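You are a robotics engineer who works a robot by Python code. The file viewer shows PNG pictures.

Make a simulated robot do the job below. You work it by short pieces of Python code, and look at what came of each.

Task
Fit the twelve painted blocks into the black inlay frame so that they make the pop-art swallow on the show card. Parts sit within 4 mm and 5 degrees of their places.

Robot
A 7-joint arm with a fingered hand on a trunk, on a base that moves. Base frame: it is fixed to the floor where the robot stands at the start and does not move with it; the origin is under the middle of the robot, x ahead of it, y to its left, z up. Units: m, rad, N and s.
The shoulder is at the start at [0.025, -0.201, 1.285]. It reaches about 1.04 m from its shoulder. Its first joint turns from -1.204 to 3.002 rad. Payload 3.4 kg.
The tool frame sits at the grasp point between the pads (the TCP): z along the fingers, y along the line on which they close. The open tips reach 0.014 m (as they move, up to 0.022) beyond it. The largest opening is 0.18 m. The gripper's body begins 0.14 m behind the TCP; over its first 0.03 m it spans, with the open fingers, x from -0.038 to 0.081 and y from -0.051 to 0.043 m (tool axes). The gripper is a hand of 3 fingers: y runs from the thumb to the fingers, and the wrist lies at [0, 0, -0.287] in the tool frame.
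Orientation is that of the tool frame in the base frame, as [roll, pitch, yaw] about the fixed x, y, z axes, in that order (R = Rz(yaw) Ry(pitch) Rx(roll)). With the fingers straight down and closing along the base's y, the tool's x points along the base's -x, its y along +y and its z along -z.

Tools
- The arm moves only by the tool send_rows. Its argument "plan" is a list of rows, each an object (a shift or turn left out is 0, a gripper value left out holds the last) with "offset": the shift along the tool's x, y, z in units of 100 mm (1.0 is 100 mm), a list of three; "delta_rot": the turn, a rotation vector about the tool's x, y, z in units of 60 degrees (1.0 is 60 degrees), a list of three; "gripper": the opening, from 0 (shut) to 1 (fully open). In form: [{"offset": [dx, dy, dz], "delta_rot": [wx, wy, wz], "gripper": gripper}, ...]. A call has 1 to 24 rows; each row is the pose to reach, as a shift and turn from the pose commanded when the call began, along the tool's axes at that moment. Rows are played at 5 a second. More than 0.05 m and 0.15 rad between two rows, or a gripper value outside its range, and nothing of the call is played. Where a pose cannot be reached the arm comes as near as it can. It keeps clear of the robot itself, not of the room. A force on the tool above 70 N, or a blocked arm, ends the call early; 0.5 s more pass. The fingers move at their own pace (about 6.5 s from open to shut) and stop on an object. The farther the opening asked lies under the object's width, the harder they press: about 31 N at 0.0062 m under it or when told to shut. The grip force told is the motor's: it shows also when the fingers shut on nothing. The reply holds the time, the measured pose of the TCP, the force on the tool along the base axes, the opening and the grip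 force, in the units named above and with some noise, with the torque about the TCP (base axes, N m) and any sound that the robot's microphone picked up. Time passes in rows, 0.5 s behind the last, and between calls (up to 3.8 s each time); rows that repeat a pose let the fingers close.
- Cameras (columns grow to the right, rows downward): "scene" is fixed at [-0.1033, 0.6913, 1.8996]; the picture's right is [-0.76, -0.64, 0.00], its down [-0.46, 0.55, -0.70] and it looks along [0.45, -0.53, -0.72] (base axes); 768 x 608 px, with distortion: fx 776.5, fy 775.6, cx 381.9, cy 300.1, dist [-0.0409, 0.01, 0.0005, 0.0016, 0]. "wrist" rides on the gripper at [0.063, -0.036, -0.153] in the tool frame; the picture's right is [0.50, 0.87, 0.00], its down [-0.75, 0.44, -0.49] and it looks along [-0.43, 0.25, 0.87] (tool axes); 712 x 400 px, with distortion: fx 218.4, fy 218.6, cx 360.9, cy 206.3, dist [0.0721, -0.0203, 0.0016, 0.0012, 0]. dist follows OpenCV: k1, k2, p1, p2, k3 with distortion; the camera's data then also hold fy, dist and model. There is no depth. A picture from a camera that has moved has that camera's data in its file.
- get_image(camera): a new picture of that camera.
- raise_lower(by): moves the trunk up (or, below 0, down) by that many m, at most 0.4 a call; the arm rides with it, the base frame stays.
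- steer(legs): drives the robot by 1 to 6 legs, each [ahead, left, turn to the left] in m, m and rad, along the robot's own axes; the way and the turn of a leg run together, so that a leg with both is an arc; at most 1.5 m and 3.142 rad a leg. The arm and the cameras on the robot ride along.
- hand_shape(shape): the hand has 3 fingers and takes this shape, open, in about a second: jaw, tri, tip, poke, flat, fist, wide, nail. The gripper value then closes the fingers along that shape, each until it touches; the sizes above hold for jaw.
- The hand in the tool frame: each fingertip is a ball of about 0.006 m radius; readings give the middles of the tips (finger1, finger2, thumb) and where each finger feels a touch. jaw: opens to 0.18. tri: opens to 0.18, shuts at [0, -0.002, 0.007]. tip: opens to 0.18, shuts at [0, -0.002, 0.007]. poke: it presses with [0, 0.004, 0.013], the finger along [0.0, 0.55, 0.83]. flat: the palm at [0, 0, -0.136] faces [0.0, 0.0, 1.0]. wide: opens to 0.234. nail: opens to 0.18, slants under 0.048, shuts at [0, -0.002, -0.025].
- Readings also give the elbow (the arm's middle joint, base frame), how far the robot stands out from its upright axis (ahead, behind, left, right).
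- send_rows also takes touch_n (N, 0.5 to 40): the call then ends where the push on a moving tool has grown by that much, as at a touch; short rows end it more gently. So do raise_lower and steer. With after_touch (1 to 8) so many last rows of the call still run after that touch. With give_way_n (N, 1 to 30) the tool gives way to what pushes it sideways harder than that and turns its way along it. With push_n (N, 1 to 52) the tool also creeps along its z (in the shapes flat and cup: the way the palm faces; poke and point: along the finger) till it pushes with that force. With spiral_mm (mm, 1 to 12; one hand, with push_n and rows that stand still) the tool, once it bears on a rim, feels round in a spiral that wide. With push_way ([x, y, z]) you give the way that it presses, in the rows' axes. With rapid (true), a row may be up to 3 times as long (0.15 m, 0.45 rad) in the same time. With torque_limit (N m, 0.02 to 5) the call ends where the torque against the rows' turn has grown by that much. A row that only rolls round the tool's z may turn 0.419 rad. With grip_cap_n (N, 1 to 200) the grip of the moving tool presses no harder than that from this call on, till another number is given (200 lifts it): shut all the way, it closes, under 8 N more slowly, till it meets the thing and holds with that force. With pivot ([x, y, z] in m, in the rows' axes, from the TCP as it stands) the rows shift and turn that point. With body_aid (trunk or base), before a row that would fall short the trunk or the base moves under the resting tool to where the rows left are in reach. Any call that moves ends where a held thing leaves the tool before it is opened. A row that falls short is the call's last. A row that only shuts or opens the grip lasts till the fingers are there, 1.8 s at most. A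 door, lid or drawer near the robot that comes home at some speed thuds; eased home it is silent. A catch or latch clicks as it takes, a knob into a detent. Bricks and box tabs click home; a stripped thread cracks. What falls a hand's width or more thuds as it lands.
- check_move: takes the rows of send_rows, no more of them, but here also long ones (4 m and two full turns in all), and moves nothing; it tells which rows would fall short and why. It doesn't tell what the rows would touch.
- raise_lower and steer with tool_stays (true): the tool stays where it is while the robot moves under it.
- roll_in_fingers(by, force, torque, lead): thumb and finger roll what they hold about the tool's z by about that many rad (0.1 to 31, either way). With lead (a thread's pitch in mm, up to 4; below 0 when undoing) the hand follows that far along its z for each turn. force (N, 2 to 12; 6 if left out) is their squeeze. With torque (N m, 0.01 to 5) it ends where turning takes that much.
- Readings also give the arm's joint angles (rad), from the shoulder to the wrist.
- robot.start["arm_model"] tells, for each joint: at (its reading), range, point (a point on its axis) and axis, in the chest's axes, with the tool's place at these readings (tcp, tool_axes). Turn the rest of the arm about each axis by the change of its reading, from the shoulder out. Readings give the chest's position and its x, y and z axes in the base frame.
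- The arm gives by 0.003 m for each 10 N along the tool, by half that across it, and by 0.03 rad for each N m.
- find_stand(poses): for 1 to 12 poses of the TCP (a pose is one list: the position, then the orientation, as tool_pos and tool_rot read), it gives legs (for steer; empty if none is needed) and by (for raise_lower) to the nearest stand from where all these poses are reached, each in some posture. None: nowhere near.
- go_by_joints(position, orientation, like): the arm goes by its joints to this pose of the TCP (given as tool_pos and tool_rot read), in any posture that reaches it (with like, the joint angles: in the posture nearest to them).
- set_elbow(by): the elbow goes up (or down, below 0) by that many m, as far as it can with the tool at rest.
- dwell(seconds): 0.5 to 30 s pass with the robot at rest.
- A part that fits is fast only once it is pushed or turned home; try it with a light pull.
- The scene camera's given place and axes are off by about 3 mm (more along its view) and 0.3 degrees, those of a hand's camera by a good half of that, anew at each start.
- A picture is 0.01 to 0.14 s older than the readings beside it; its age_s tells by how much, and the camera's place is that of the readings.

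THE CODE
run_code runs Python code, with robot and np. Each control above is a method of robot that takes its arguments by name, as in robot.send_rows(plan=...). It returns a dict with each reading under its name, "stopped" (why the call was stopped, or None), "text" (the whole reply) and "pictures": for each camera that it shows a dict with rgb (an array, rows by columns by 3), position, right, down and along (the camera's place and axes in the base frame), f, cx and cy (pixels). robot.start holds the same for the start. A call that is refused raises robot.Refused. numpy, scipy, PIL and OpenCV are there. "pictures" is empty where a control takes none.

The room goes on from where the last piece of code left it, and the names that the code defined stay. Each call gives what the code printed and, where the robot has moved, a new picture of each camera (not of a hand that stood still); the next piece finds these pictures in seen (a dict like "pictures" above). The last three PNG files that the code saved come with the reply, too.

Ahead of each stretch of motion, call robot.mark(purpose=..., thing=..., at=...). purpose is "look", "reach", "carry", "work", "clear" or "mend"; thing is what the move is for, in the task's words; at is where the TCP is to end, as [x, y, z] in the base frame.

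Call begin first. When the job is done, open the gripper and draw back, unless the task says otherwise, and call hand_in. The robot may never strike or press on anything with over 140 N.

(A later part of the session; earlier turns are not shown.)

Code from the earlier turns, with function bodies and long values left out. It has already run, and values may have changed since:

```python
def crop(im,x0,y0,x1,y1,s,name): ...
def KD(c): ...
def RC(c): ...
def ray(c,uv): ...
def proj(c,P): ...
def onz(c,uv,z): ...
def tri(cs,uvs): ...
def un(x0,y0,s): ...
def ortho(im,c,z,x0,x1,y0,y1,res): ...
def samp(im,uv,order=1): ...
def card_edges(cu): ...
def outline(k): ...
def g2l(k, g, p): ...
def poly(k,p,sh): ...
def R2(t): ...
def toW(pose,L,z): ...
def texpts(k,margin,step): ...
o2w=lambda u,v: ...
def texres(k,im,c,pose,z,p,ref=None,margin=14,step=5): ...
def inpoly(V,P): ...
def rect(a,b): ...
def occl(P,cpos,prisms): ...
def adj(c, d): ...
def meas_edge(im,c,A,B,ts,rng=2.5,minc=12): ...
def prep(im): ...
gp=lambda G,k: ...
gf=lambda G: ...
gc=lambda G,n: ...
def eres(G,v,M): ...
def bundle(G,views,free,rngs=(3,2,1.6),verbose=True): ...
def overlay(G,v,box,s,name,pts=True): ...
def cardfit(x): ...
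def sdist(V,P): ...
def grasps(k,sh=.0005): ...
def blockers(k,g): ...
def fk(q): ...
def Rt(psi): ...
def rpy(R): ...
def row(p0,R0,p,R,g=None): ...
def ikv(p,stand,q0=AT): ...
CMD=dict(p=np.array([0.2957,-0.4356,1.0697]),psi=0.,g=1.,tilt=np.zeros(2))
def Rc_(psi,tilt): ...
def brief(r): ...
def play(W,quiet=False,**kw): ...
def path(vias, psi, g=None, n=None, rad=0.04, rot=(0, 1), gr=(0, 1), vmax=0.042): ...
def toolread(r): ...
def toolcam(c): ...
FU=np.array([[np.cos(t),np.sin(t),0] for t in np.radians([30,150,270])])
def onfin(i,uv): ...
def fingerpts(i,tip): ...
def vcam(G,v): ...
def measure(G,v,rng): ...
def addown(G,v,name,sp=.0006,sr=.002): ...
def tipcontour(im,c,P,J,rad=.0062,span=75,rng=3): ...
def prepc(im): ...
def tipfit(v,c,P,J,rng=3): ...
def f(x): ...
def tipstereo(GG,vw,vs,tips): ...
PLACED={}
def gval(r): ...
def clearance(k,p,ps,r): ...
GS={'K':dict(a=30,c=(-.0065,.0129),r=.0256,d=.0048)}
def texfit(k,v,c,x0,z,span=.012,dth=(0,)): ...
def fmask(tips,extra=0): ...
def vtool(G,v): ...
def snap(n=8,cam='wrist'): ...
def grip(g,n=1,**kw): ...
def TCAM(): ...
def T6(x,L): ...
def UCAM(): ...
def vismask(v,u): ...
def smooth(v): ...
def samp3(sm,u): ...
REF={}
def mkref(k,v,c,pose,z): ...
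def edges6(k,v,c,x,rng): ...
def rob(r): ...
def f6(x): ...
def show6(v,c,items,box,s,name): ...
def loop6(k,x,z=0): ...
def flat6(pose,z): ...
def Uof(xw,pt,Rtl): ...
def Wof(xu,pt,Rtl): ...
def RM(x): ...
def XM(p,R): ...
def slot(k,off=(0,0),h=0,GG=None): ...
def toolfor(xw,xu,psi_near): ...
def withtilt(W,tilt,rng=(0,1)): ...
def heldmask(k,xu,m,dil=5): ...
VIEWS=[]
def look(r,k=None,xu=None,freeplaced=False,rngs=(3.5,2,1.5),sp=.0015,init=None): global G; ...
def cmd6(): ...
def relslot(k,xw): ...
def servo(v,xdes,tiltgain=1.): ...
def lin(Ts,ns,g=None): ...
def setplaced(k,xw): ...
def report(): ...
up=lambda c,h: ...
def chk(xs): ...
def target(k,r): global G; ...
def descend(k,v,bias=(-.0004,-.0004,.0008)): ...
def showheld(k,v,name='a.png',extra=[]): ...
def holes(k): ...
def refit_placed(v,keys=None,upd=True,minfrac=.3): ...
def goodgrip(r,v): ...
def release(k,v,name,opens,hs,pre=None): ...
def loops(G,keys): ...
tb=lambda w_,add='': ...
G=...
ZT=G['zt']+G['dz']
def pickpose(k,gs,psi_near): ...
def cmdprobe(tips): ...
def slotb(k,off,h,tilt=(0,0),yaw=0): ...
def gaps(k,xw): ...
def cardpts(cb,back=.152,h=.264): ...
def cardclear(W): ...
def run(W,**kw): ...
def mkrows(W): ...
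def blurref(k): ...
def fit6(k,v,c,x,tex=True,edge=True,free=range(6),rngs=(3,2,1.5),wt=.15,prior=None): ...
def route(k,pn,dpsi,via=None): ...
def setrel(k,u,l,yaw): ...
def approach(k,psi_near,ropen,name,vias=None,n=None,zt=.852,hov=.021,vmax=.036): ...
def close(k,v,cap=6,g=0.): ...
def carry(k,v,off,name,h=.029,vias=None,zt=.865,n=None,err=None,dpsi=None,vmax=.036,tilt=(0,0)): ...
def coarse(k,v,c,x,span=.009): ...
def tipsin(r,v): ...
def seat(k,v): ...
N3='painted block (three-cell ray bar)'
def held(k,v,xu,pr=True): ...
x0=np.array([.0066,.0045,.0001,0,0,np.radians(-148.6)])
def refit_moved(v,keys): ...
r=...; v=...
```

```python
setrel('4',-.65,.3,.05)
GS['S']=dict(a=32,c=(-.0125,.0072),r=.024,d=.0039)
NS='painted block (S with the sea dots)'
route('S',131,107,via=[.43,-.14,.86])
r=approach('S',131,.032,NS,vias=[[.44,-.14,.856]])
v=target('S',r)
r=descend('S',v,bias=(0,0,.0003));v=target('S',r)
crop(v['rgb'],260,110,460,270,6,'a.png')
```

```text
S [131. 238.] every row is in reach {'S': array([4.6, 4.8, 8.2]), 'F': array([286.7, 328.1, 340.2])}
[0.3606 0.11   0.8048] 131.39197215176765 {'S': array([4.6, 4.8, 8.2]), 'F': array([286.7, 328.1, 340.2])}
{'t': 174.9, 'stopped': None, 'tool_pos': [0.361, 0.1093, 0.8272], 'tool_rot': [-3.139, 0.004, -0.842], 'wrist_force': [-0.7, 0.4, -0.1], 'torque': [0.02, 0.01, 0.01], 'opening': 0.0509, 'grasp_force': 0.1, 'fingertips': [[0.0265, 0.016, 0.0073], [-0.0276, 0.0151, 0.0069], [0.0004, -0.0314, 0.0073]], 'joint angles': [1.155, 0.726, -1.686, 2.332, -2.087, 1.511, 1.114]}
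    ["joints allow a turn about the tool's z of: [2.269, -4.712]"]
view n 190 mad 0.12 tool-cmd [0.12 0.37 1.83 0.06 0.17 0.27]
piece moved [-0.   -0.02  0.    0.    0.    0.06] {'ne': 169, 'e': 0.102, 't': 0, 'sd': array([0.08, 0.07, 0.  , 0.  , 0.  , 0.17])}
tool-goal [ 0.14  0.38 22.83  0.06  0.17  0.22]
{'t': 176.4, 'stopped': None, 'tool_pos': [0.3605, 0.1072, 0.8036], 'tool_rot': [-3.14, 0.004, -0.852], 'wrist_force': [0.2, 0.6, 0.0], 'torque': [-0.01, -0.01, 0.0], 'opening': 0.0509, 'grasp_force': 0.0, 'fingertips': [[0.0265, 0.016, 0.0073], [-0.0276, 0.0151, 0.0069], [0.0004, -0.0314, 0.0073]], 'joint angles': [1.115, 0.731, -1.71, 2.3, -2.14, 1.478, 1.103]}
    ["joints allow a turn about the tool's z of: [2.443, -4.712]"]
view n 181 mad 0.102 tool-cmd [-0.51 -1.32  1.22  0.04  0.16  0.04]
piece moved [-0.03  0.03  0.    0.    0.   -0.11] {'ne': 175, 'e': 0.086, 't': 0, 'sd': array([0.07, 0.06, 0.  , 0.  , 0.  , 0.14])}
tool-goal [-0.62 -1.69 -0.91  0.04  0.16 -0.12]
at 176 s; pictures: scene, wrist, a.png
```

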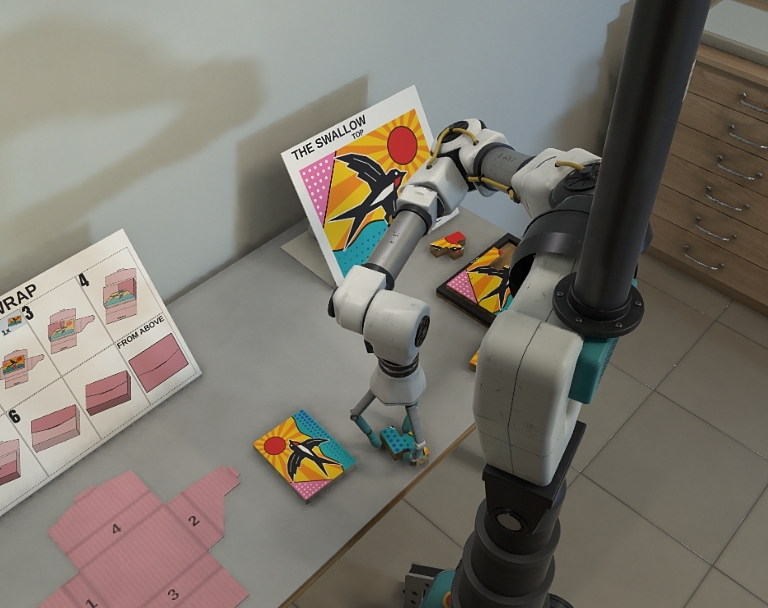

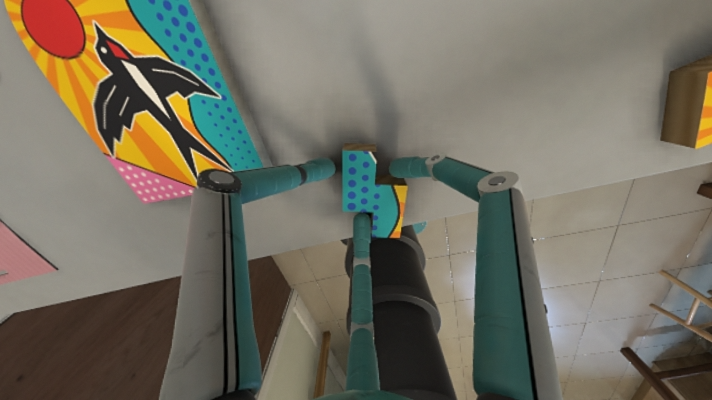

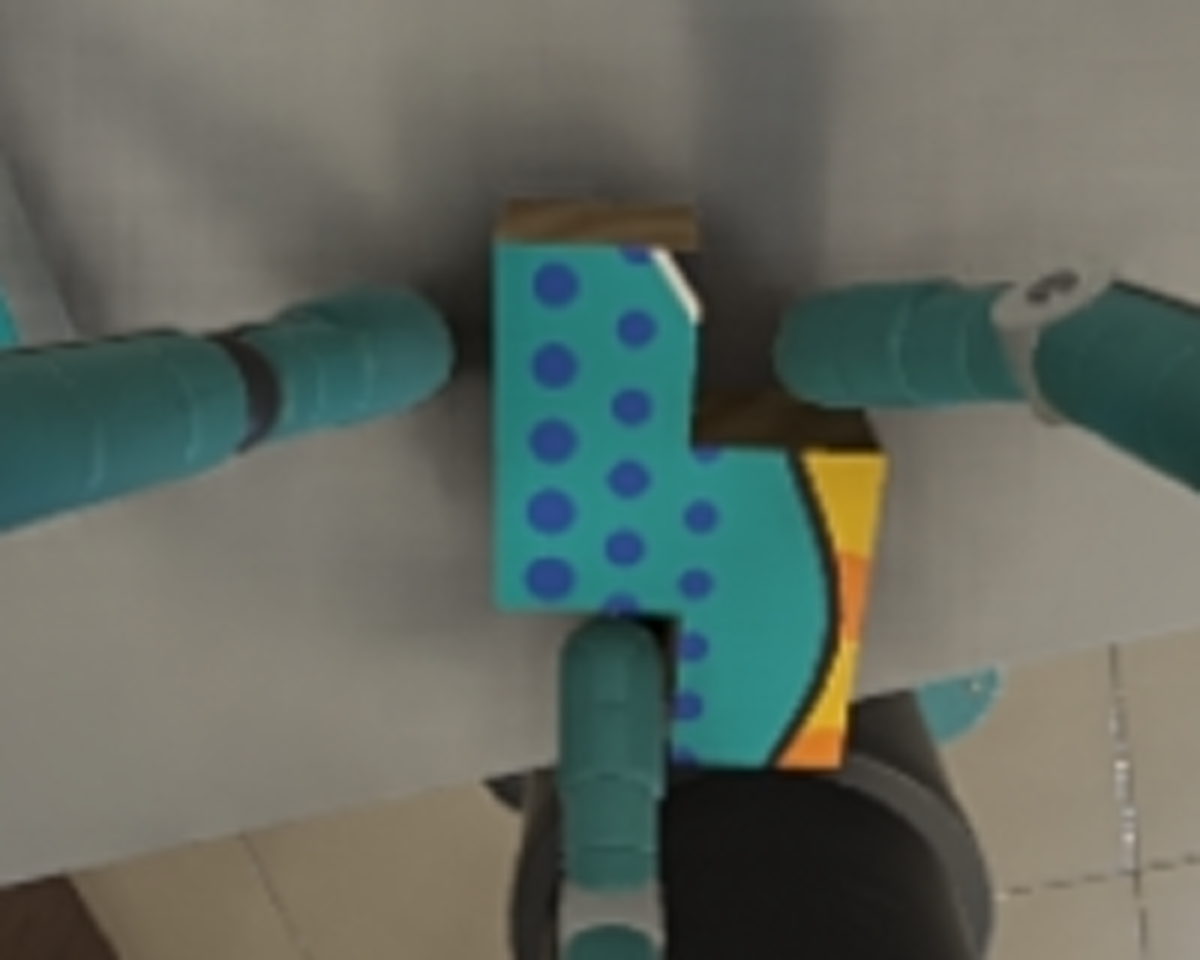

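```python
r,v=close('S',v,6);tipsin(r,v)
if r['grasp_force']>3.4 and np.abs(v['xu'][3:5]).max()<.05 and '-' not in r['touch']:
    r,v=carry('S',v,(0,0),NS,h=.031,vias=[[.43,.0,.865],[.43,-.18,.865]],err=np.array([.0003,.0005,.0005]))
    refit_placed(v,'TL342',False);gaps('S',v['xw']);tipsin(r,v)
showheld('S',v,extra=holes('S'))
```

```text
{'t': 178.1, 'stopped': None, 'tool_pos': [0.3612, 0.1091, 0.8041], 'tool_rot': [-3.14, 0.006, -0.852], 'wrist_force': [-0.4, 0.1, -0.4], 'torque': [0.0, 0.02, -0.02], 'opening': 0.0299, 'grasp_force': 6.1, 'fingertips': [[0.0182, 0.0108, 0.0069], [-0.0196, 0.0102, 0.0071], [0.0004, -0.0174, 0.007]], 'joint angles': [1.115, 0.726, -1.707, 2.295, -2.138, 1.48, 1.103]}
    ['touch: [[0.016, 0.01, 0.0068], [-0.0168, 0.009, 0.0065], [0.0016, -0.0139, 0.0065]]', "joints allow a turn about the tool's z of: [2.443, -4.712]"]
held [ -1.14  14.71  -1.86  -0.45   0.37 114.71] {'ne': 132, 'e': 0.133, 't': 1.65, 'sd': array([0.05, 0.05, 0.16, 0.15, 0.19, 0.04])}
view n 39 mad 0.08 tool-cmd [ 0.06 -1.06  0.12  0.11  0.21 -0.18]
piece rel slot (up,left,h,tilt,yaw) [ -56.35  471.3    -8.      0.15   -0.36 -110.69]
[array([ 3.6, 17.1, -5.2]), array([-12.7, -17. ,  -5.1]), array([-29.5,  12.7,  -5.4])]
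{'t': 183.3, 'stopped': None, 'tool_pos': [0.3661, -0.3692, 0.8413], 'tool_rot': [3.13, 0.007, 1.077], 'wrist_force': [-0.8, -0.1, 0.4], 'torque': [0.02, 0.01, 0.0], 'opening': 0.0293, 'grasp_force': 5.8, 'fingertips': [[0.0182, 0.0108, 0.0069], [-0.019, 0.0113, 0.0071], [0.0004, -0.0174, 0.007]], 'joint angles': [1.255, 2.124, -1.861, 2.007, -1.679, 0.97, -2.552]}
    ['touch: [[0.0155, 0.0089, 0.0073], [-0.0157, 0.0088, 0.0072], [0.0019, -0.0137, 0.0074]]', "joints allow a turn about the tool's z of: [5.585, -0.349]"]
held [ -1.25  14.86  -1.94  -0.77   0.27 114.23] {'ne': 152, 'e': 0.149, 't': 1.85, 'sd': array([0.05, 0.05, 0.15, 0.14, 0.18, 0.04])}
view n 746 mad 0.18 tool-cmd [ 0.33 -0.24 -0.1  -0.15 -0.37 -0.15]
piece rel slot (up,left,h,tilt,yaw) [ 0.26 -0.74 30.42 -0.08 -0.05 -0.63]
   T [0.43 1.33 0.52] sd [0.01 0.01 0.02] t 8.75 vis 0.89
   L hidden 0.09
   3 [1.21 1.7  0.11] sd [0.21 0.07 0.41] t 1.68 vis 0.41
   4 [-0.76  0.29  0.1 ] sd [0.05 0.02 0.07] t 8.21 vis 1.0
   2 [ 0.35  0.65 -0.3 ] sd [0.01 0.01 0.04] t 2.24 vis 1.0
 bottom centre [ 0.28 -0.77] h 30.42
   left ['4 gap 1.5 z 8.7']
   down ['F gap 0.9 z 19.9']
   right ['L gap 0.5 z 8.7']
   down ['L gap 1.0 z 8.7']
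   right ['L gap 0.2 z 8.8']
   up ['3 gap 1.1 z 8.7']
   left ['T gap 2.5 z 8.7']
   up ['T gap 0.5 z 8.7']
[array([ 3.3, 17.1, -5.1]), array([-11.5, -17.1,  -5.1]), array([-29.7,  12.4,  -5.5])]
at 183 s; pictures: scene, wrist, a.png
```

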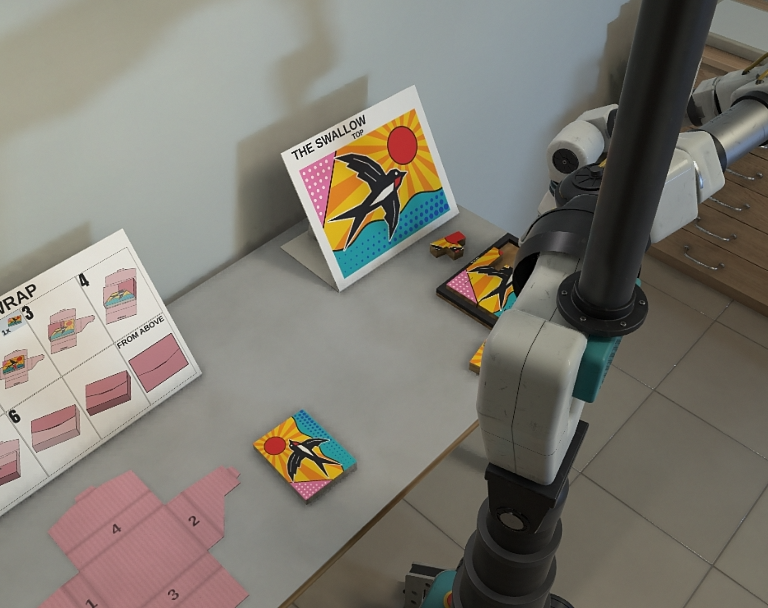

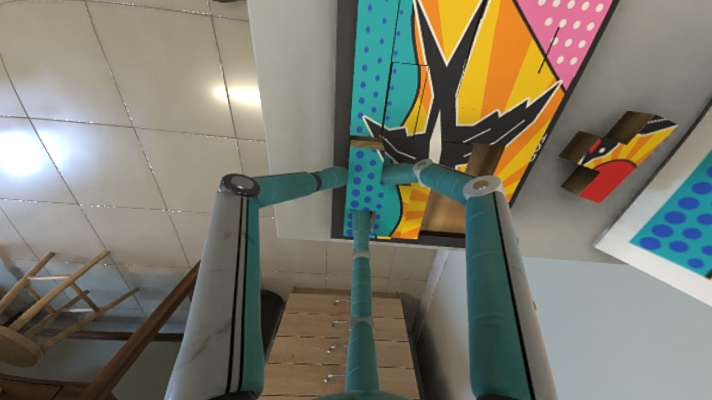

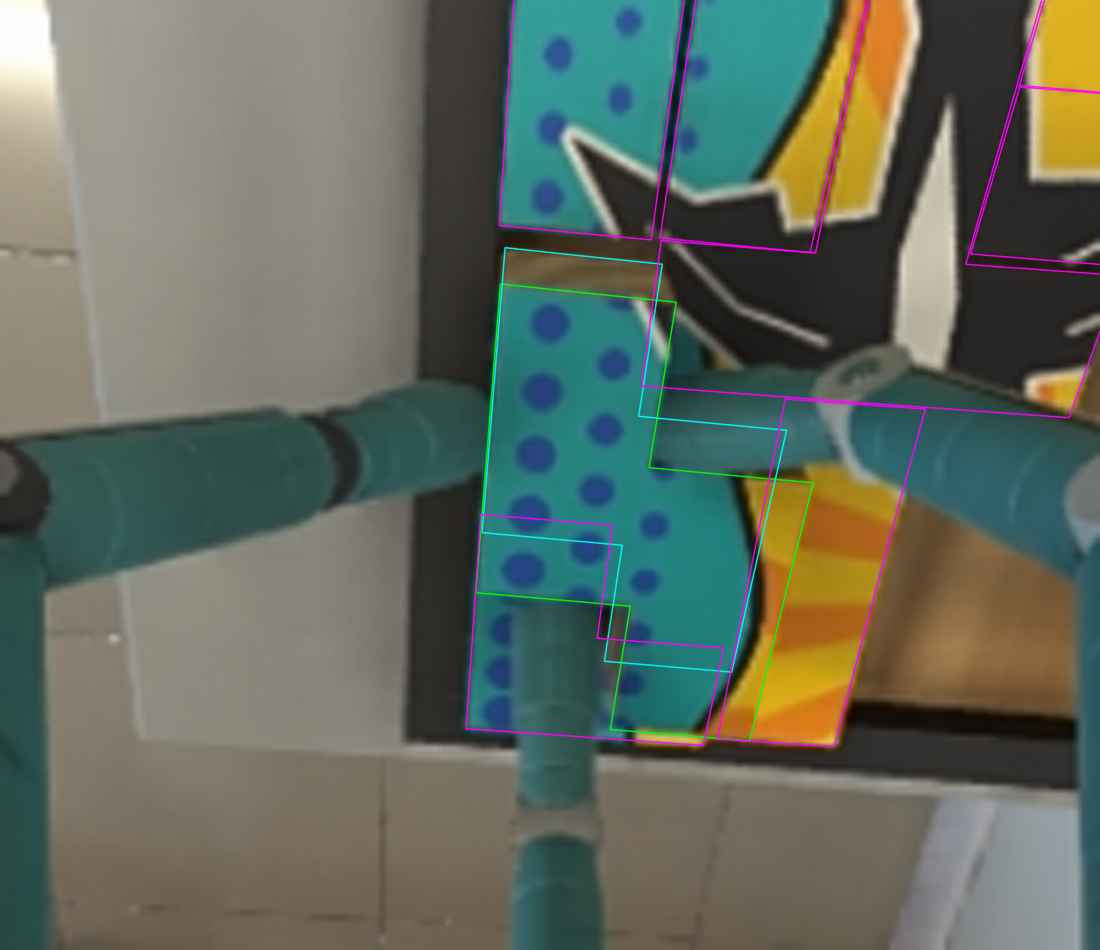

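```python
refit_placed(v,'KQPV2');setrel('3',1.15,1.7,.4)
v=look(r,'S',v['xu'])
r=run(lin([servo(v,slotb('S',(-.1,-.1),.0275),.5),servo(v,slotb('S',(-.1,-.1),.0238),.5)],[1,2]),touch_n=2.5)
v=look(r,'S',v['xu']);gaps('S',v['xw'])
```

```text
K [ 0.6   0.83 -0.09] sd [0.01 0.01 0.03] t 2.78 vis 0.55
   Q [-0.8   0.33  0.29] sd [0.01 0.01 0.02] t 3.55 vis 0.63
   P [-0.05  1.7   0.18] sd [0.01 0.01 0.02] t 2.28 vis 1.0
   V [ 0.18  2.47 -0.04] sd [0.02 0.02 0.04] t 3.03 vis 0.81
   2 [ 0.35  0.65 -0.3 ] sd [0.01 0.01 0.04] t 2.24 vis 1.0
held [ -1.25  14.86  -1.95  -0.77   0.26 114.23] {'ne': 150, 'e': 0.151, 't': 1.82, 'sd': array([0.05, 0.05, 0.15, 0.15, 0.19, 0.04])}
view n 743 mad 0.171 tool-cmd [ 0.34 -0.24 -0.05 -0.14 -0.36 -0.15]
piece rel slot (up,left,h,tilt,yaw) [ 0.27 -0.75 30.46 -0.08 -0.04 -0.63]
{'t': 184.3, 'stopped': None, 'tool_pos': [0.3634, -0.3674, 0.8353], 'tool_rot': [3.138, 0.004, 1.093], 'wrist_force': [-0.5, 0.6, -0.8], 'torque': [-0.02, 0.02, -0.02], 'opening': 0.0293, 'grasp_force': 6.4, 'fingertips': [[0.0191, 0.011, 0.0065], [-0.0185, 0.0115, 0.0071], [0.0004, -0.0174, 0.007]], 'joint angles': [1.253, 2.112, -1.876, 1.995, -1.674, 0.958, -2.571]}
    ['touch: [[0.0162, 0.0089, 0.0062], [-0.0152, 0.01, 0.0081], [0.0015, -0.0136, 0.0068]]', "joints allow a turn about the tool's z of: [5.585, -0.349]"]
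held [ -1.85  14.93  -1.89  -0.89   0.27 115.5 ] {'ne': 148, 'e': 0.161, 't': 1.95, 'sd': array([0.05, 0.05, 0.15, 0.14, 0.19, 0.04])}
view n 789 mad 0.191 tool-cmd [ 0.18 -0.26  0.4   0.21 -0.06  0.11]
piece rel slot (up,left,h,tilt,yaw) [ 0.06  0.47 24.2   0.35  0.42  1.53]
 bottom centre [-0.1  0.6] h 24.2
   left ['4 gap 0.5 z 2.8']
   down ['F gap -0.3 z 13.9']
   right ['L gap 1.2 z 2.4']
   down ['L gap 1.5 z 2.3']
   right ['L gap 1.9 z 2.1']
   up ['3 gap 1.0 z 2.1']
   left ['T gap 0.6 z 2.4']
   up ['T gap 1.8 z 2.6']
at 184 s; pictures: scene, wrist
```

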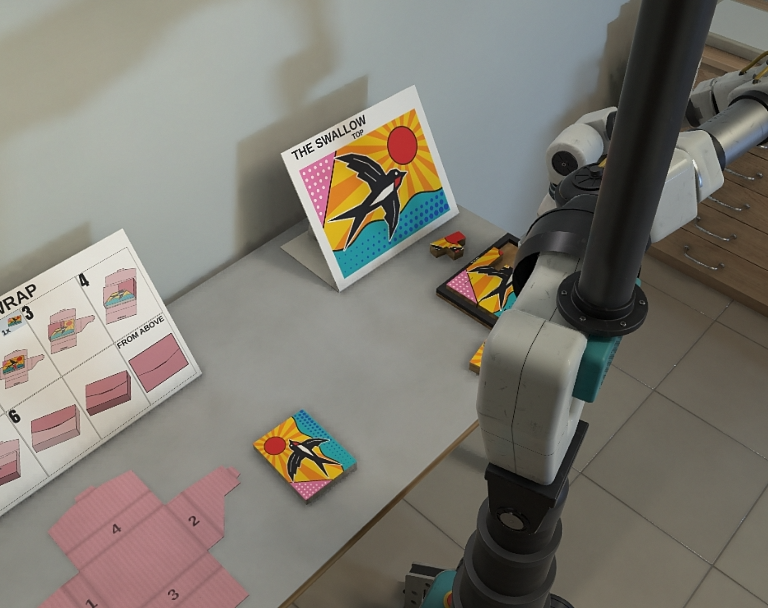

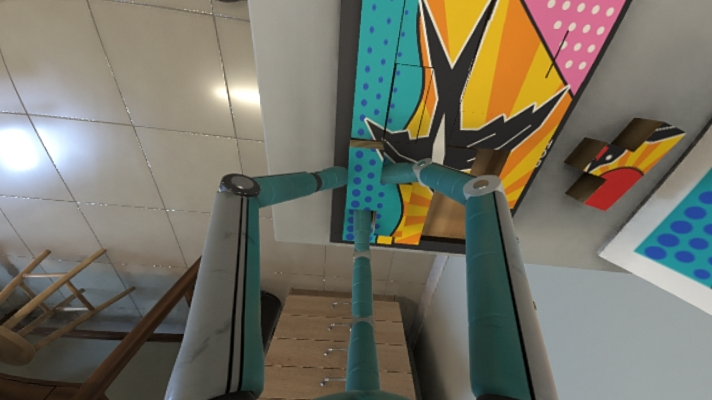

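```python
r=run(lin([servo(v,slotb('S',(0,0),.0232,yaw=.4),.4),servo(v,slotb('S',(0,-.05),.020,yaw=.3),.4),servo(v,slotb('S',(.4,0),.0135,yaw=.1),.4)],[1,2,2]),touch_n=2.5)
v=look(r,'S',v['xu']);gaps('S',v['xw']);showheld('S',v,extra=holes('S'))
```

```text
{'t': 185.8, 'stopped': None, 'tool_pos': [0.365, -0.3685, 0.8255], 'tool_rot': [3.135, 0.005, 1.07], 'wrist_force': [0.0, -1.1, -0.3], 'torque': [0.01, 0.01, 0.02], 'opening': 0.0293, 'grasp_force': 5.8, 'fingertips': [[0.0172, 0.0114, 0.0067], [-0.0196, 0.0104, 0.0065], [0.0004, -0.0174, 0.007]], 'joint angles': [1.267, 2.094, -1.908, 1.983, -1.693, 0.939, -2.534]}
    ['touch: [[0.0153, 0.0089, 0.0073], [-0.0165, 0.0096, 0.0066], [0.0019, -0.014, 0.0067]]', "joints allow a turn about the tool's z of: [5.585, -0.349]"]
held [ -1.2   14.48  -1.71  -0.01   0.61 114.27] {'ne': 143, 'e': 0.145, 't': 1.9, 'sd': array([0.05, 0.05, 0.16, 0.15, 0.21, 0.04])}
view n 828 mad 0.194 tool-cmd [ 0.63  0.18  0.63  0.11 -0.05  0.16]
piece rel slot (up,left,h,tilt,yaw) [ 0.15  0.08 13.92  0.03 -0.68 -1.07]
 bottom centre [0.4  0.09] h 13.92
   left ['4 gap 0.4 z -8.0']
   down ['F gap 1.0 z 3.1']
   right ['L gap 1.4 z -8.0']
   down ['L gap 0.9 z -7.8']
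   right ['L gap 0.9 z -7.8']
   up ['3 gap 1.0 z -7.5']
   left ['T gap 1.7 z -7.7']
   up ['T gap 0.1 z -7.8']
at 186 s; pictures: scene, wrist, a.png
```

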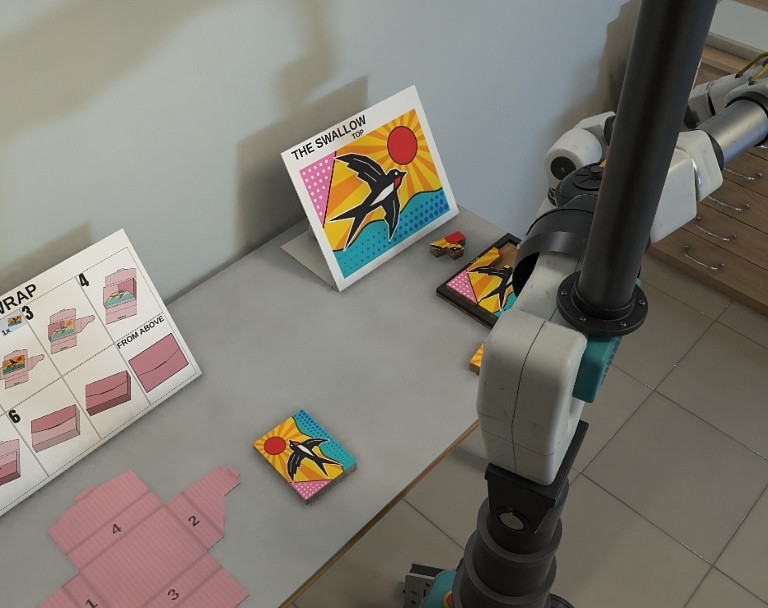

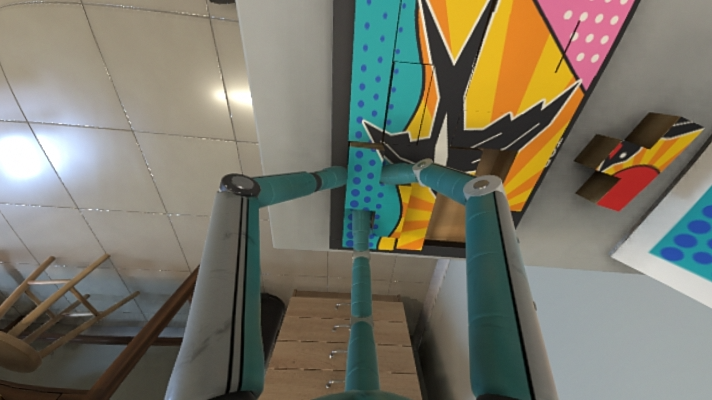

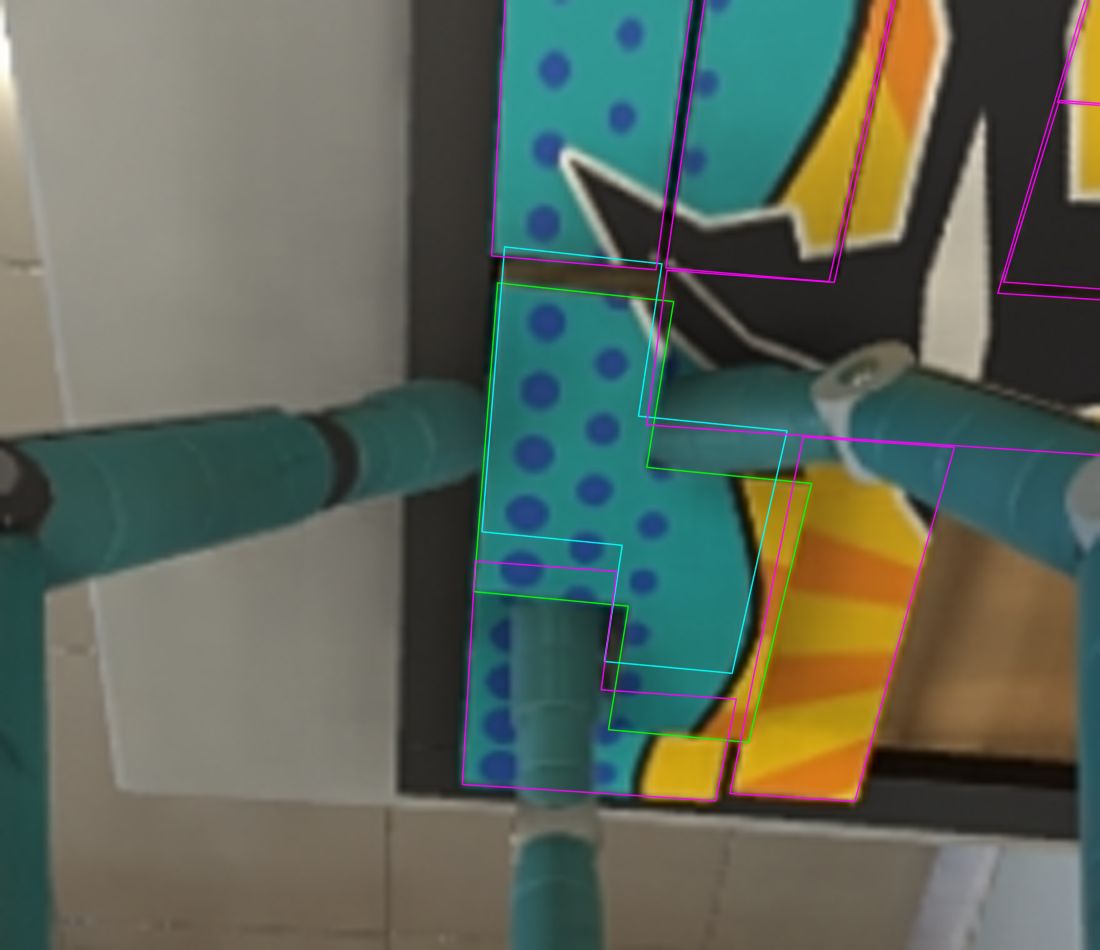

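```python
r,v=release('S',v,NS,[.038,.047],[0,0,.005,.014],pre=cmd6()+[.0003,0,-.0008,0,0,.006])
seat('S',v);overlay(G,v,(280,0,660,290),4,'a.png',False)
GS['C']=dict(a=90,c=(0,-.0168),r=.0256,d=.0045)
route('C',277,-100.8,via=[.42,-.27,.86]);route('C',157,-100.8,via=[.42,-.27,.86])
```

```text
{'t': 188.1, 'stopped': None, 'tool_pos': [0.364, -0.3689, 0.8376], 'tool_rot': [3.133, 0.004, 1.07], 'wrist_force': [-0.7, 0.1, 0.1], 'torque': [-0.02, 0.05, -0.02], 'opening': 0.0478, 'grasp_force': 0.0, 'fingertips': [[0.0252, 0.0148, 0.0066], [-0.027, 0.0146, 0.0073], [-0.0009, -0.0296, 0.0066]], 'joint angles': [1.258, 2.117, -1.869, 2.0, -1.676, 0.965, -2.546]}
    ["joints allow a turn about the tool's z of: [5.585, -0.349]"]
view n 935 mad 0.163 tool-cmd [ 0.57 -0.3   0.99  0.21 -0.12 -0.1 ]
   K [ 0.74  0.9  -0.11] sd [0.01 0.01 0.03] t 2.59 vis 0.52
   Q [-0.66  0.38  0.28] sd [0.01 0.01 0.02] t 3.44 vis 0.62
   L [-0.53 -0.69  0.08] sd [0.03 0.04 0.07] t 4.44 vis 0.59
   4 [-0.72  0.31  0.14] sd [0.05 0.02 0.08] t 8.03 vis 1.0
   P [0.09 1.76 0.15] sd [0.01 0.01 0.02] t 2.28 vis 1.0
   T [0.66 1.3  0.63] sd [0.01 0.01 0.02] t 7.56 vis 0.76
   V [ 0.32  2.48 -0.03] sd [0.02 0.02 0.04] t 2.9 vis 0.74
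   2 [ 0.5   0.62 -0.43] sd [0.01 0.01 0.04] t 2.19 vis 1.0
   3 [1.72 1.73 0.74] sd [0.09 0.04 0.2 ] t 1.92 vis 0.81
   S [ 2.99 -1.67 -1.11] sd [0.02 0.03 0.05] t 5.92 vis 0.94
S 6dof [ 2.76  0.28  4.38  0.28 10.81  0.13] 2.13 0.259
C [277. 176.] every row is in reach {'C': array([3.6, 3.6, 6.4]), 'F': array([90.3, 33.1, 55. ])}
C [157.  56.] every row is in reach {'C': array([3.6, 6.4, 3.6]), 'F': array([33.1, 55. , 90.3])}
at 188 s; pictures: scene, wrist, a.png
```

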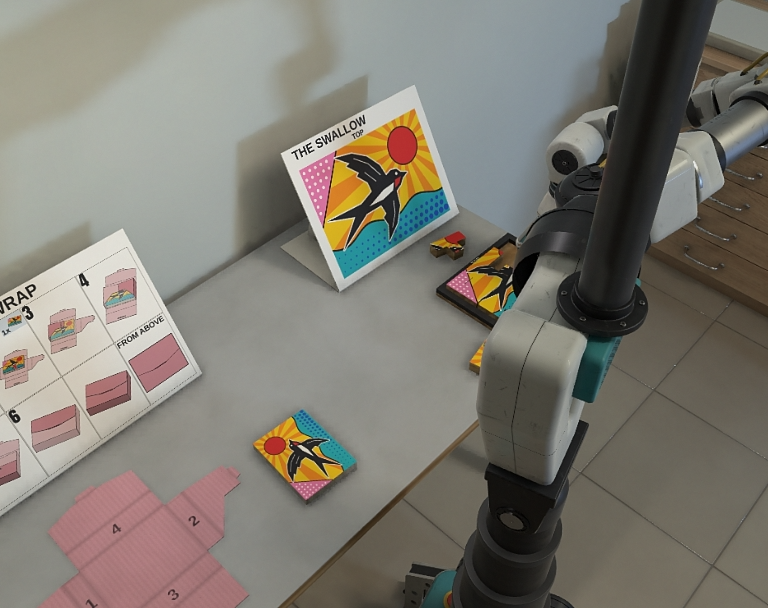

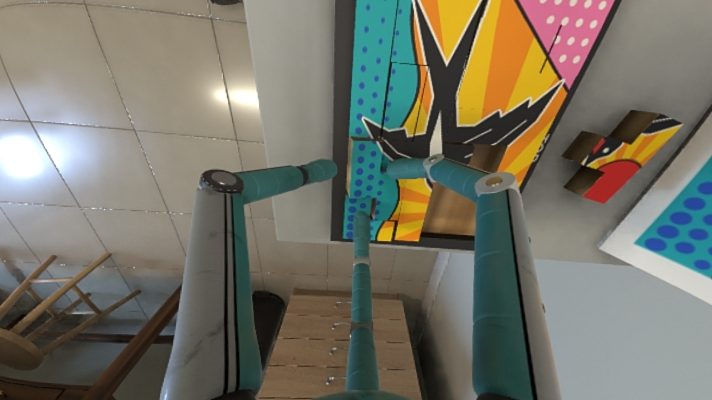

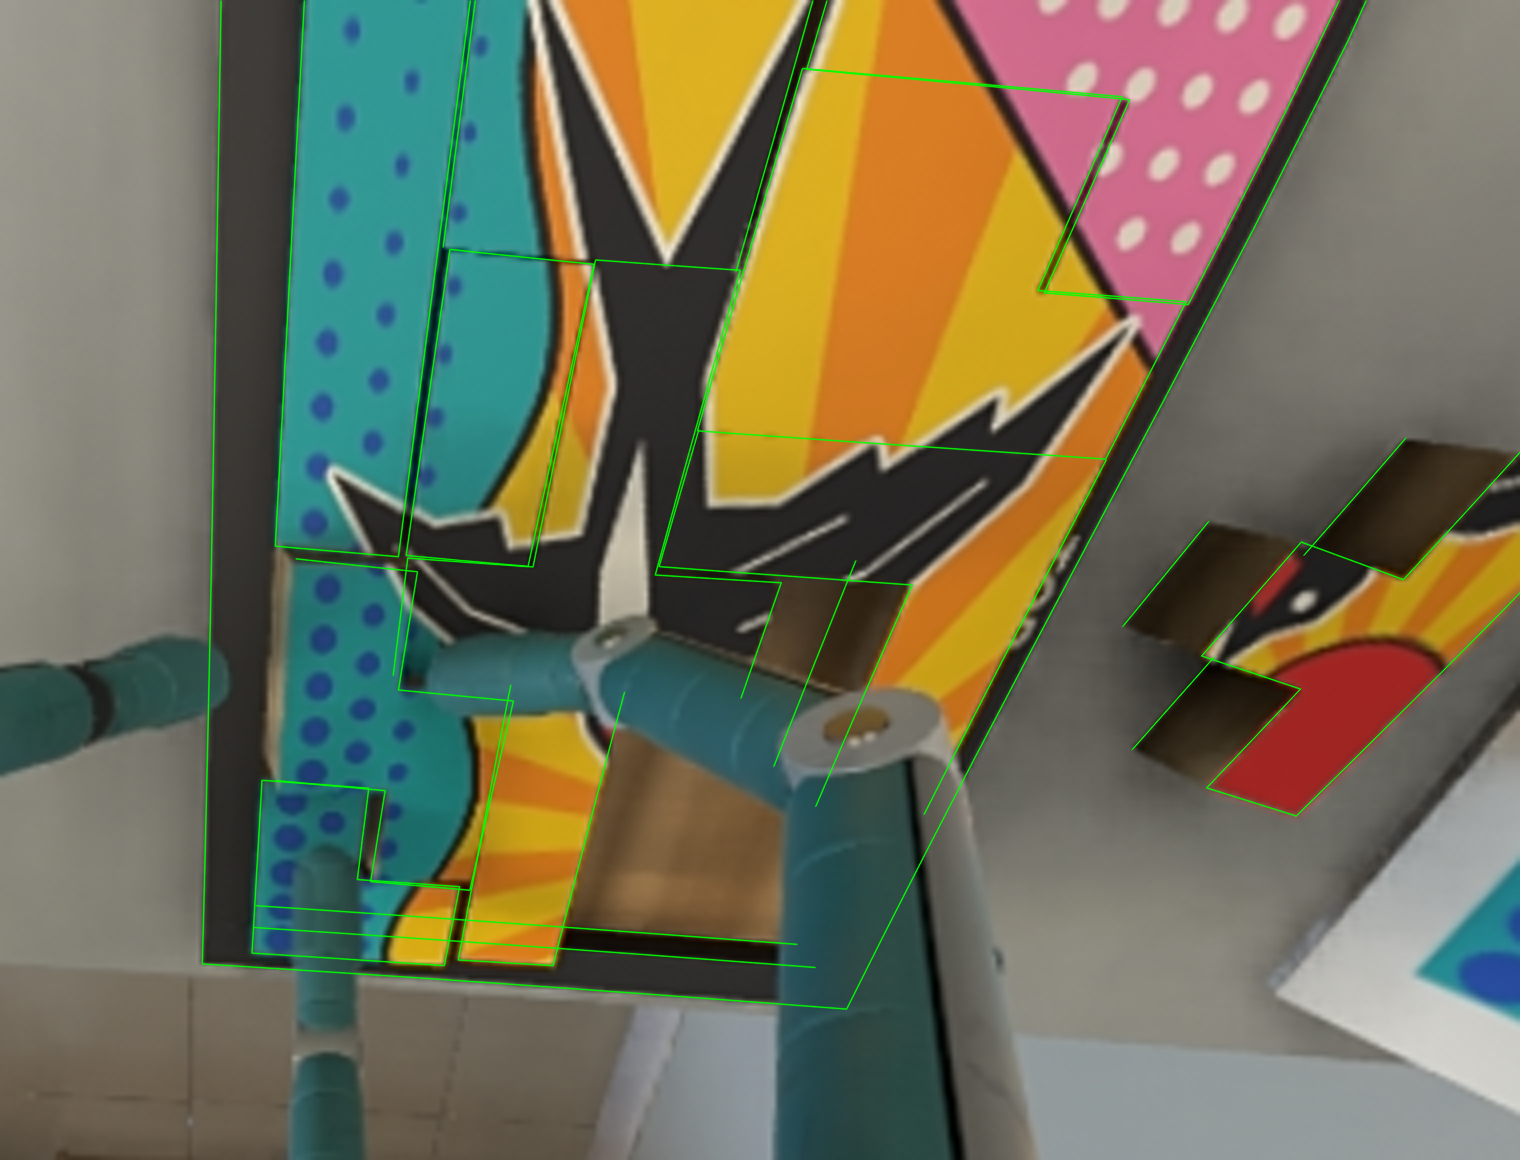

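```python
fS=slot('S');th=(Rt(CMD['psi'])@(FU[2]*.0296))[:2]
def thumb_at(X,Y,h): return np.r_[toW(fS[[0,1,5]],np.array([X,Y])*.001,0)[:2]-th-[.0005,0],ZT+h*.001+.0148-.0008,0,0,CMD['psi']]
robot.mark(purpose='work',thing=NS,at=thumb_at(-15.5,14,0)[:3].tolist())
W=lin([thumb_at(-31,18,15.5),thumb_at(-20,14,14),thumb_at(-18,14,10.5),thumb_at(-15.5,14,6),thumb_at(-16.5,14,.5)],[1,2,1,2,2])
r=run(W,touch_n=5)
def resync(r):
    d=np.mean([cmdprobe(r['fingertips']) for i in range(2)],0).mean(0);CMD['p']=CMD['p']+d;print('resync',d)
if r['stopped']: resync(r)
setrel('S',.8,0,0);v=look(r);seat('S',v);crop(v['rgb'],290,90,480,270,6,'a.png')
```

```text
{'t': 190.4, 'stopped': None, 'tool_pos': [0.387, -0.3736, 0.825], 'tool_rot': [3.141, -0.001, 1.071], 'wrist_force': [-0.1, 0.4, 0.2], 'torque': [0.02, -0.05, 0.0], 'opening': 0.0478, 'grasp_force': 0.0, 'fingertips': [[0.0252, 0.0148, 0.0066], [-0.027, 0.0146, 0.0073], [-0.0009, -0.0296, 0.0066]], 'joint angles': [1.281, 2.042, -1.895, 1.922, -1.656, 0.962, -2.553]}
    ["joints allow a turn about the tool's z of: [5.585, -0.349]"]
view n 942 mad 0.18 tool-cmd [ 0.15 -1.08  0.67  0.03 -0.09 -0.11]
S 6dof [ 1.73 -0.13 -0.18  0.06  0.13  1.57] 2.86 0.27
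at 190 s; pictures: scene, wrist, a.png
```

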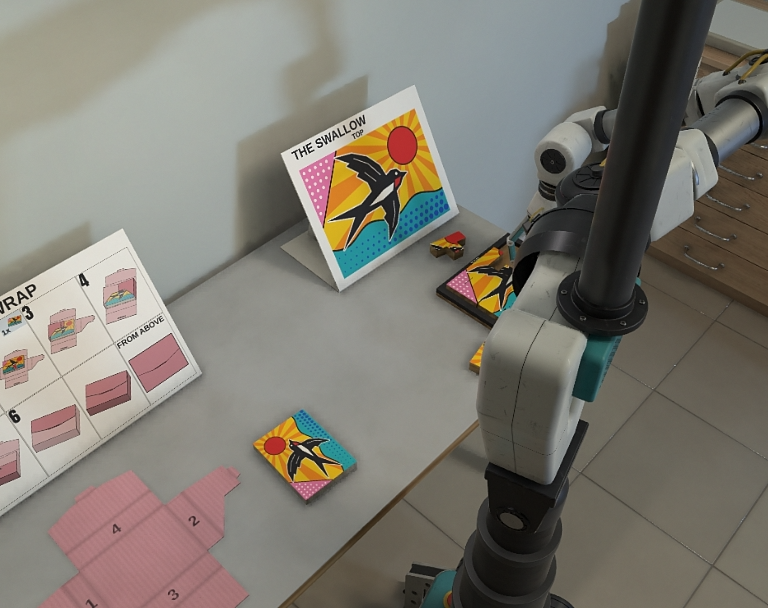

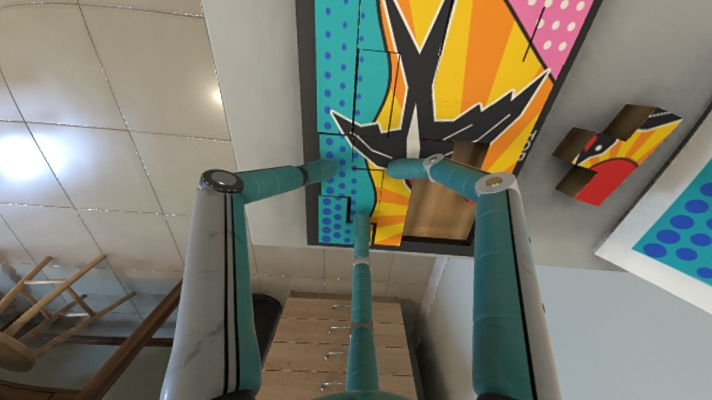

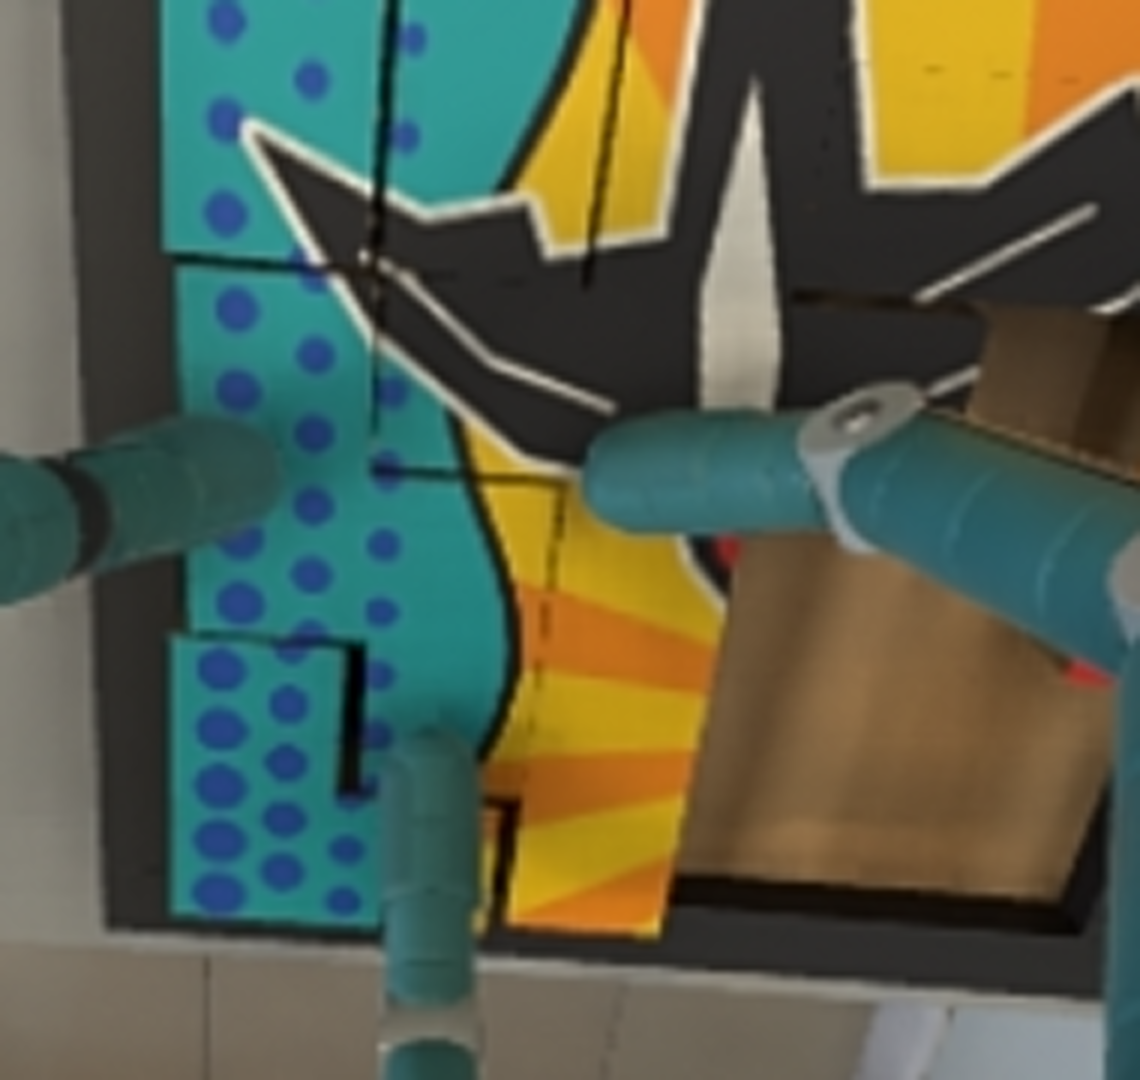

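```python
def refit_all(v,minfrac=.3):
    global G
    c=vcam(G,v)
    for k in PLACED:
        x0=flat6(gp(G,k),ZT);fr=vismask(v,proj(c,T6(x0,REF[k][0]))).mean()
        if fr<minfrac: print('  ',k,'hidden');continue
        x,inf=fit6(k,v,c,x0,edge=k in'34',free=[0,1,5],rngs=(3,2,1.5),wt=.15 if k in'34' else .6,prior=(x0,np.array([.002,.002,1,1,1,.03])))
        print('  ',k,f6(relslot(k,x))[[0,1,5]],'t',inf['t'],'vis',round(fr,2))
        for i,j in enumerate((0,1,5)): G[k+'_%d'%i]=x[j]
setrel('S',1.73,-.13,1.57);setrel('3',2.2,1.7,1);setrel('T',1.2,1.3,.5)
refit_all(v);v=look(r);refit_all(v)
NC='painted block (C with the sun)'
robot.mark(purpose='clear',thing=NS,at=(CMD['p']+[0,0,.012]).tolist())
def approach(k,psi_near,ropen,name,vias=None,n=None,zt=.852,hov=.021,vmax=.036,lead=.015,rot=(0,1)):
    p,ps=pickpose(k,GS[k],psi_near);print(p,np.degrees(ps),clearance(k,p,ps,ropen))
    robot.mark(purpose='reach',thing=name,at=p.tolist());h=p+[0,0,hov];d=h-CMD['p'];d[2]=0;d/=np.linalg.norm(d)
    vi=([np.r_[CMD['p'][:2],zt]+d*lead] if CMD['p'][2]<zt else [])+(vias or [])+[np.r_[h[:2],zt]-d*.006,h]
    return run(withtilt(path(vi,ps,gval(ropen),n=n,rad=.05,gr=(0.1,.8),vmax=vmax,rot=rot),[0,0]))
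run(lin([up(cmd6(),.004),up(cmd6(),.013)],[1,1]),quiet=True)
r=approach('C',277,.034,NC)
v=target('C',r)
r=descend('C',v,bias=(-.0003,-.0003,0));v=target('C',r)
crop(v['rgb'],260,110,460,270,6,'a.png')
```

```text
K hidden
   Q [-0.71  0.23  0.29] t 3.48 vis 0.43
   L [-0.5  -0.76  0.23] t 1.72 vis 0.73
   4 [-0.72  0.2   0.07] t 8.36 vis 0.99
   P [0.06 1.64 0.19] t 2.48 vis 1.0
   T [0.78 1.16 0.5 ] t 6.87 vis 0.84
   V [ 0.27  2.35 -0.02] t 2.91 vis 0.73
   2 [ 0.44  0.46 -0.41] t 2.57 vis 1.0
   3 [1.92 1.57 0.4 ] t 2.23 vis 0.89
   S [ 1.72 -0.06  1.57] t 2.87 vis 0.84
view n 966 mad 0.163 tool-cmd [ 0.17 -1.2   0.64  0.05 -0.09 -0.07]
   K hidden
   Q [-0.75  0.13  0.33] t 3.56 vis 0.43
   L [-0.44 -0.84  0.28] t 1.78 vis 0.73
   4 [-0.75  0.08  0.11] t 8.54 vis 0.99
   P [0.04 1.58 0.22] t 2.53 vis 1.0
   T [0.77 1.07 0.54] t 7.03 vis 0.84
   V [0.27 2.3  0.  ] t 2.97 vis 0.73
   2 [ 0.43  0.36 -0.37] t 2.63 vis 1.0
   3 [1.95 1.5  0.41] t 2.28 vis 0.89
   S [ 1.74 -0.16  1.6 ] t 2.94 vis 0.84
[ 0.3666 -0.1499  0.8042] 277.2548646580955 {'C': array([3.8, 3.8, 6.4]), 'F': array([90.7, 32.8, 55. ])}
{'t': 194.4, 'stopped': None, 'tool_pos': [0.367, -0.1503, 0.8257], 'tool_rot': [-3.139, 0.001, 1.701], 'wrist_force': [-0.5, -0.3, 0.7], 'torque': [0.01, -0.03, -0.02], 'opening': 0.0547, 'grasp_force': 0.0, 'fingertips': [[0.029, 0.0176, 0.0072], [-0.0288, 0.0162, 0.0067], [-0.0011, -0.0347, 0.0075]], 'joint angles': [1.194, 1.691, -1.819, 2.396, -2.046, 1.122, -2.257]}
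    ["joints allow a turn about the tool's z of: [5.236, -0.698]"]
view n 975 mad 0.183 tool-cmd [ 0.24 -0.27  2.01  0.05 -0.    0.15]
piece moved [ 0.01 -0.01  0.    0.    0.    0.08] {'ne': 190, 'e': 0.138, 't': 0, 'sd': array([0.07, 0.06, 0.  , 0.  , 0.  , 0.15])}
tool-goal [ 0.23 -0.28 23.01  0.05 -0.    0.07]
{'t': 195.9, 'stopped': None, 'tool_pos': [0.3655, -0.1491, 0.8033], 'tool_rot': [-3.139, 0.001, 1.701], 'wrist_force': [0.4, -0.3, 0.1], 'torque': [-0.01, 0.02, 0.02], 'opening': 0.0547, 'grasp_force': 0.0, 'fingertips': [[0.029, 0.0176, 0.0072], [-0.0288, 0.0162, 0.0067], [-0.0011, -0.0347, 0.0075]], 'joint angles': [1.157, 1.646, -1.848, 2.36, -2.101, 1.075, -2.22]}
    ["joints allow a turn about the tool's z of: [5.236, -0.698]"]
view n 980 mad 0.177 tool-cmd [-0.83 -0.98  1.26 -0.05  0.04  0.17]
piece moved [-0.01 -0.07  0.    0.    0.   -0.04] {'ne': 224, 'e': 0.114, 't': 0, 'sd': array([0.06, 0.05, 0.  , 0.  , 0.  , 0.13])}
tool-goal [-0.76 -0.33 -0.75 -0.05  0.04  0.07]
at 196 s; pictures: scene, wrist, a.png
```

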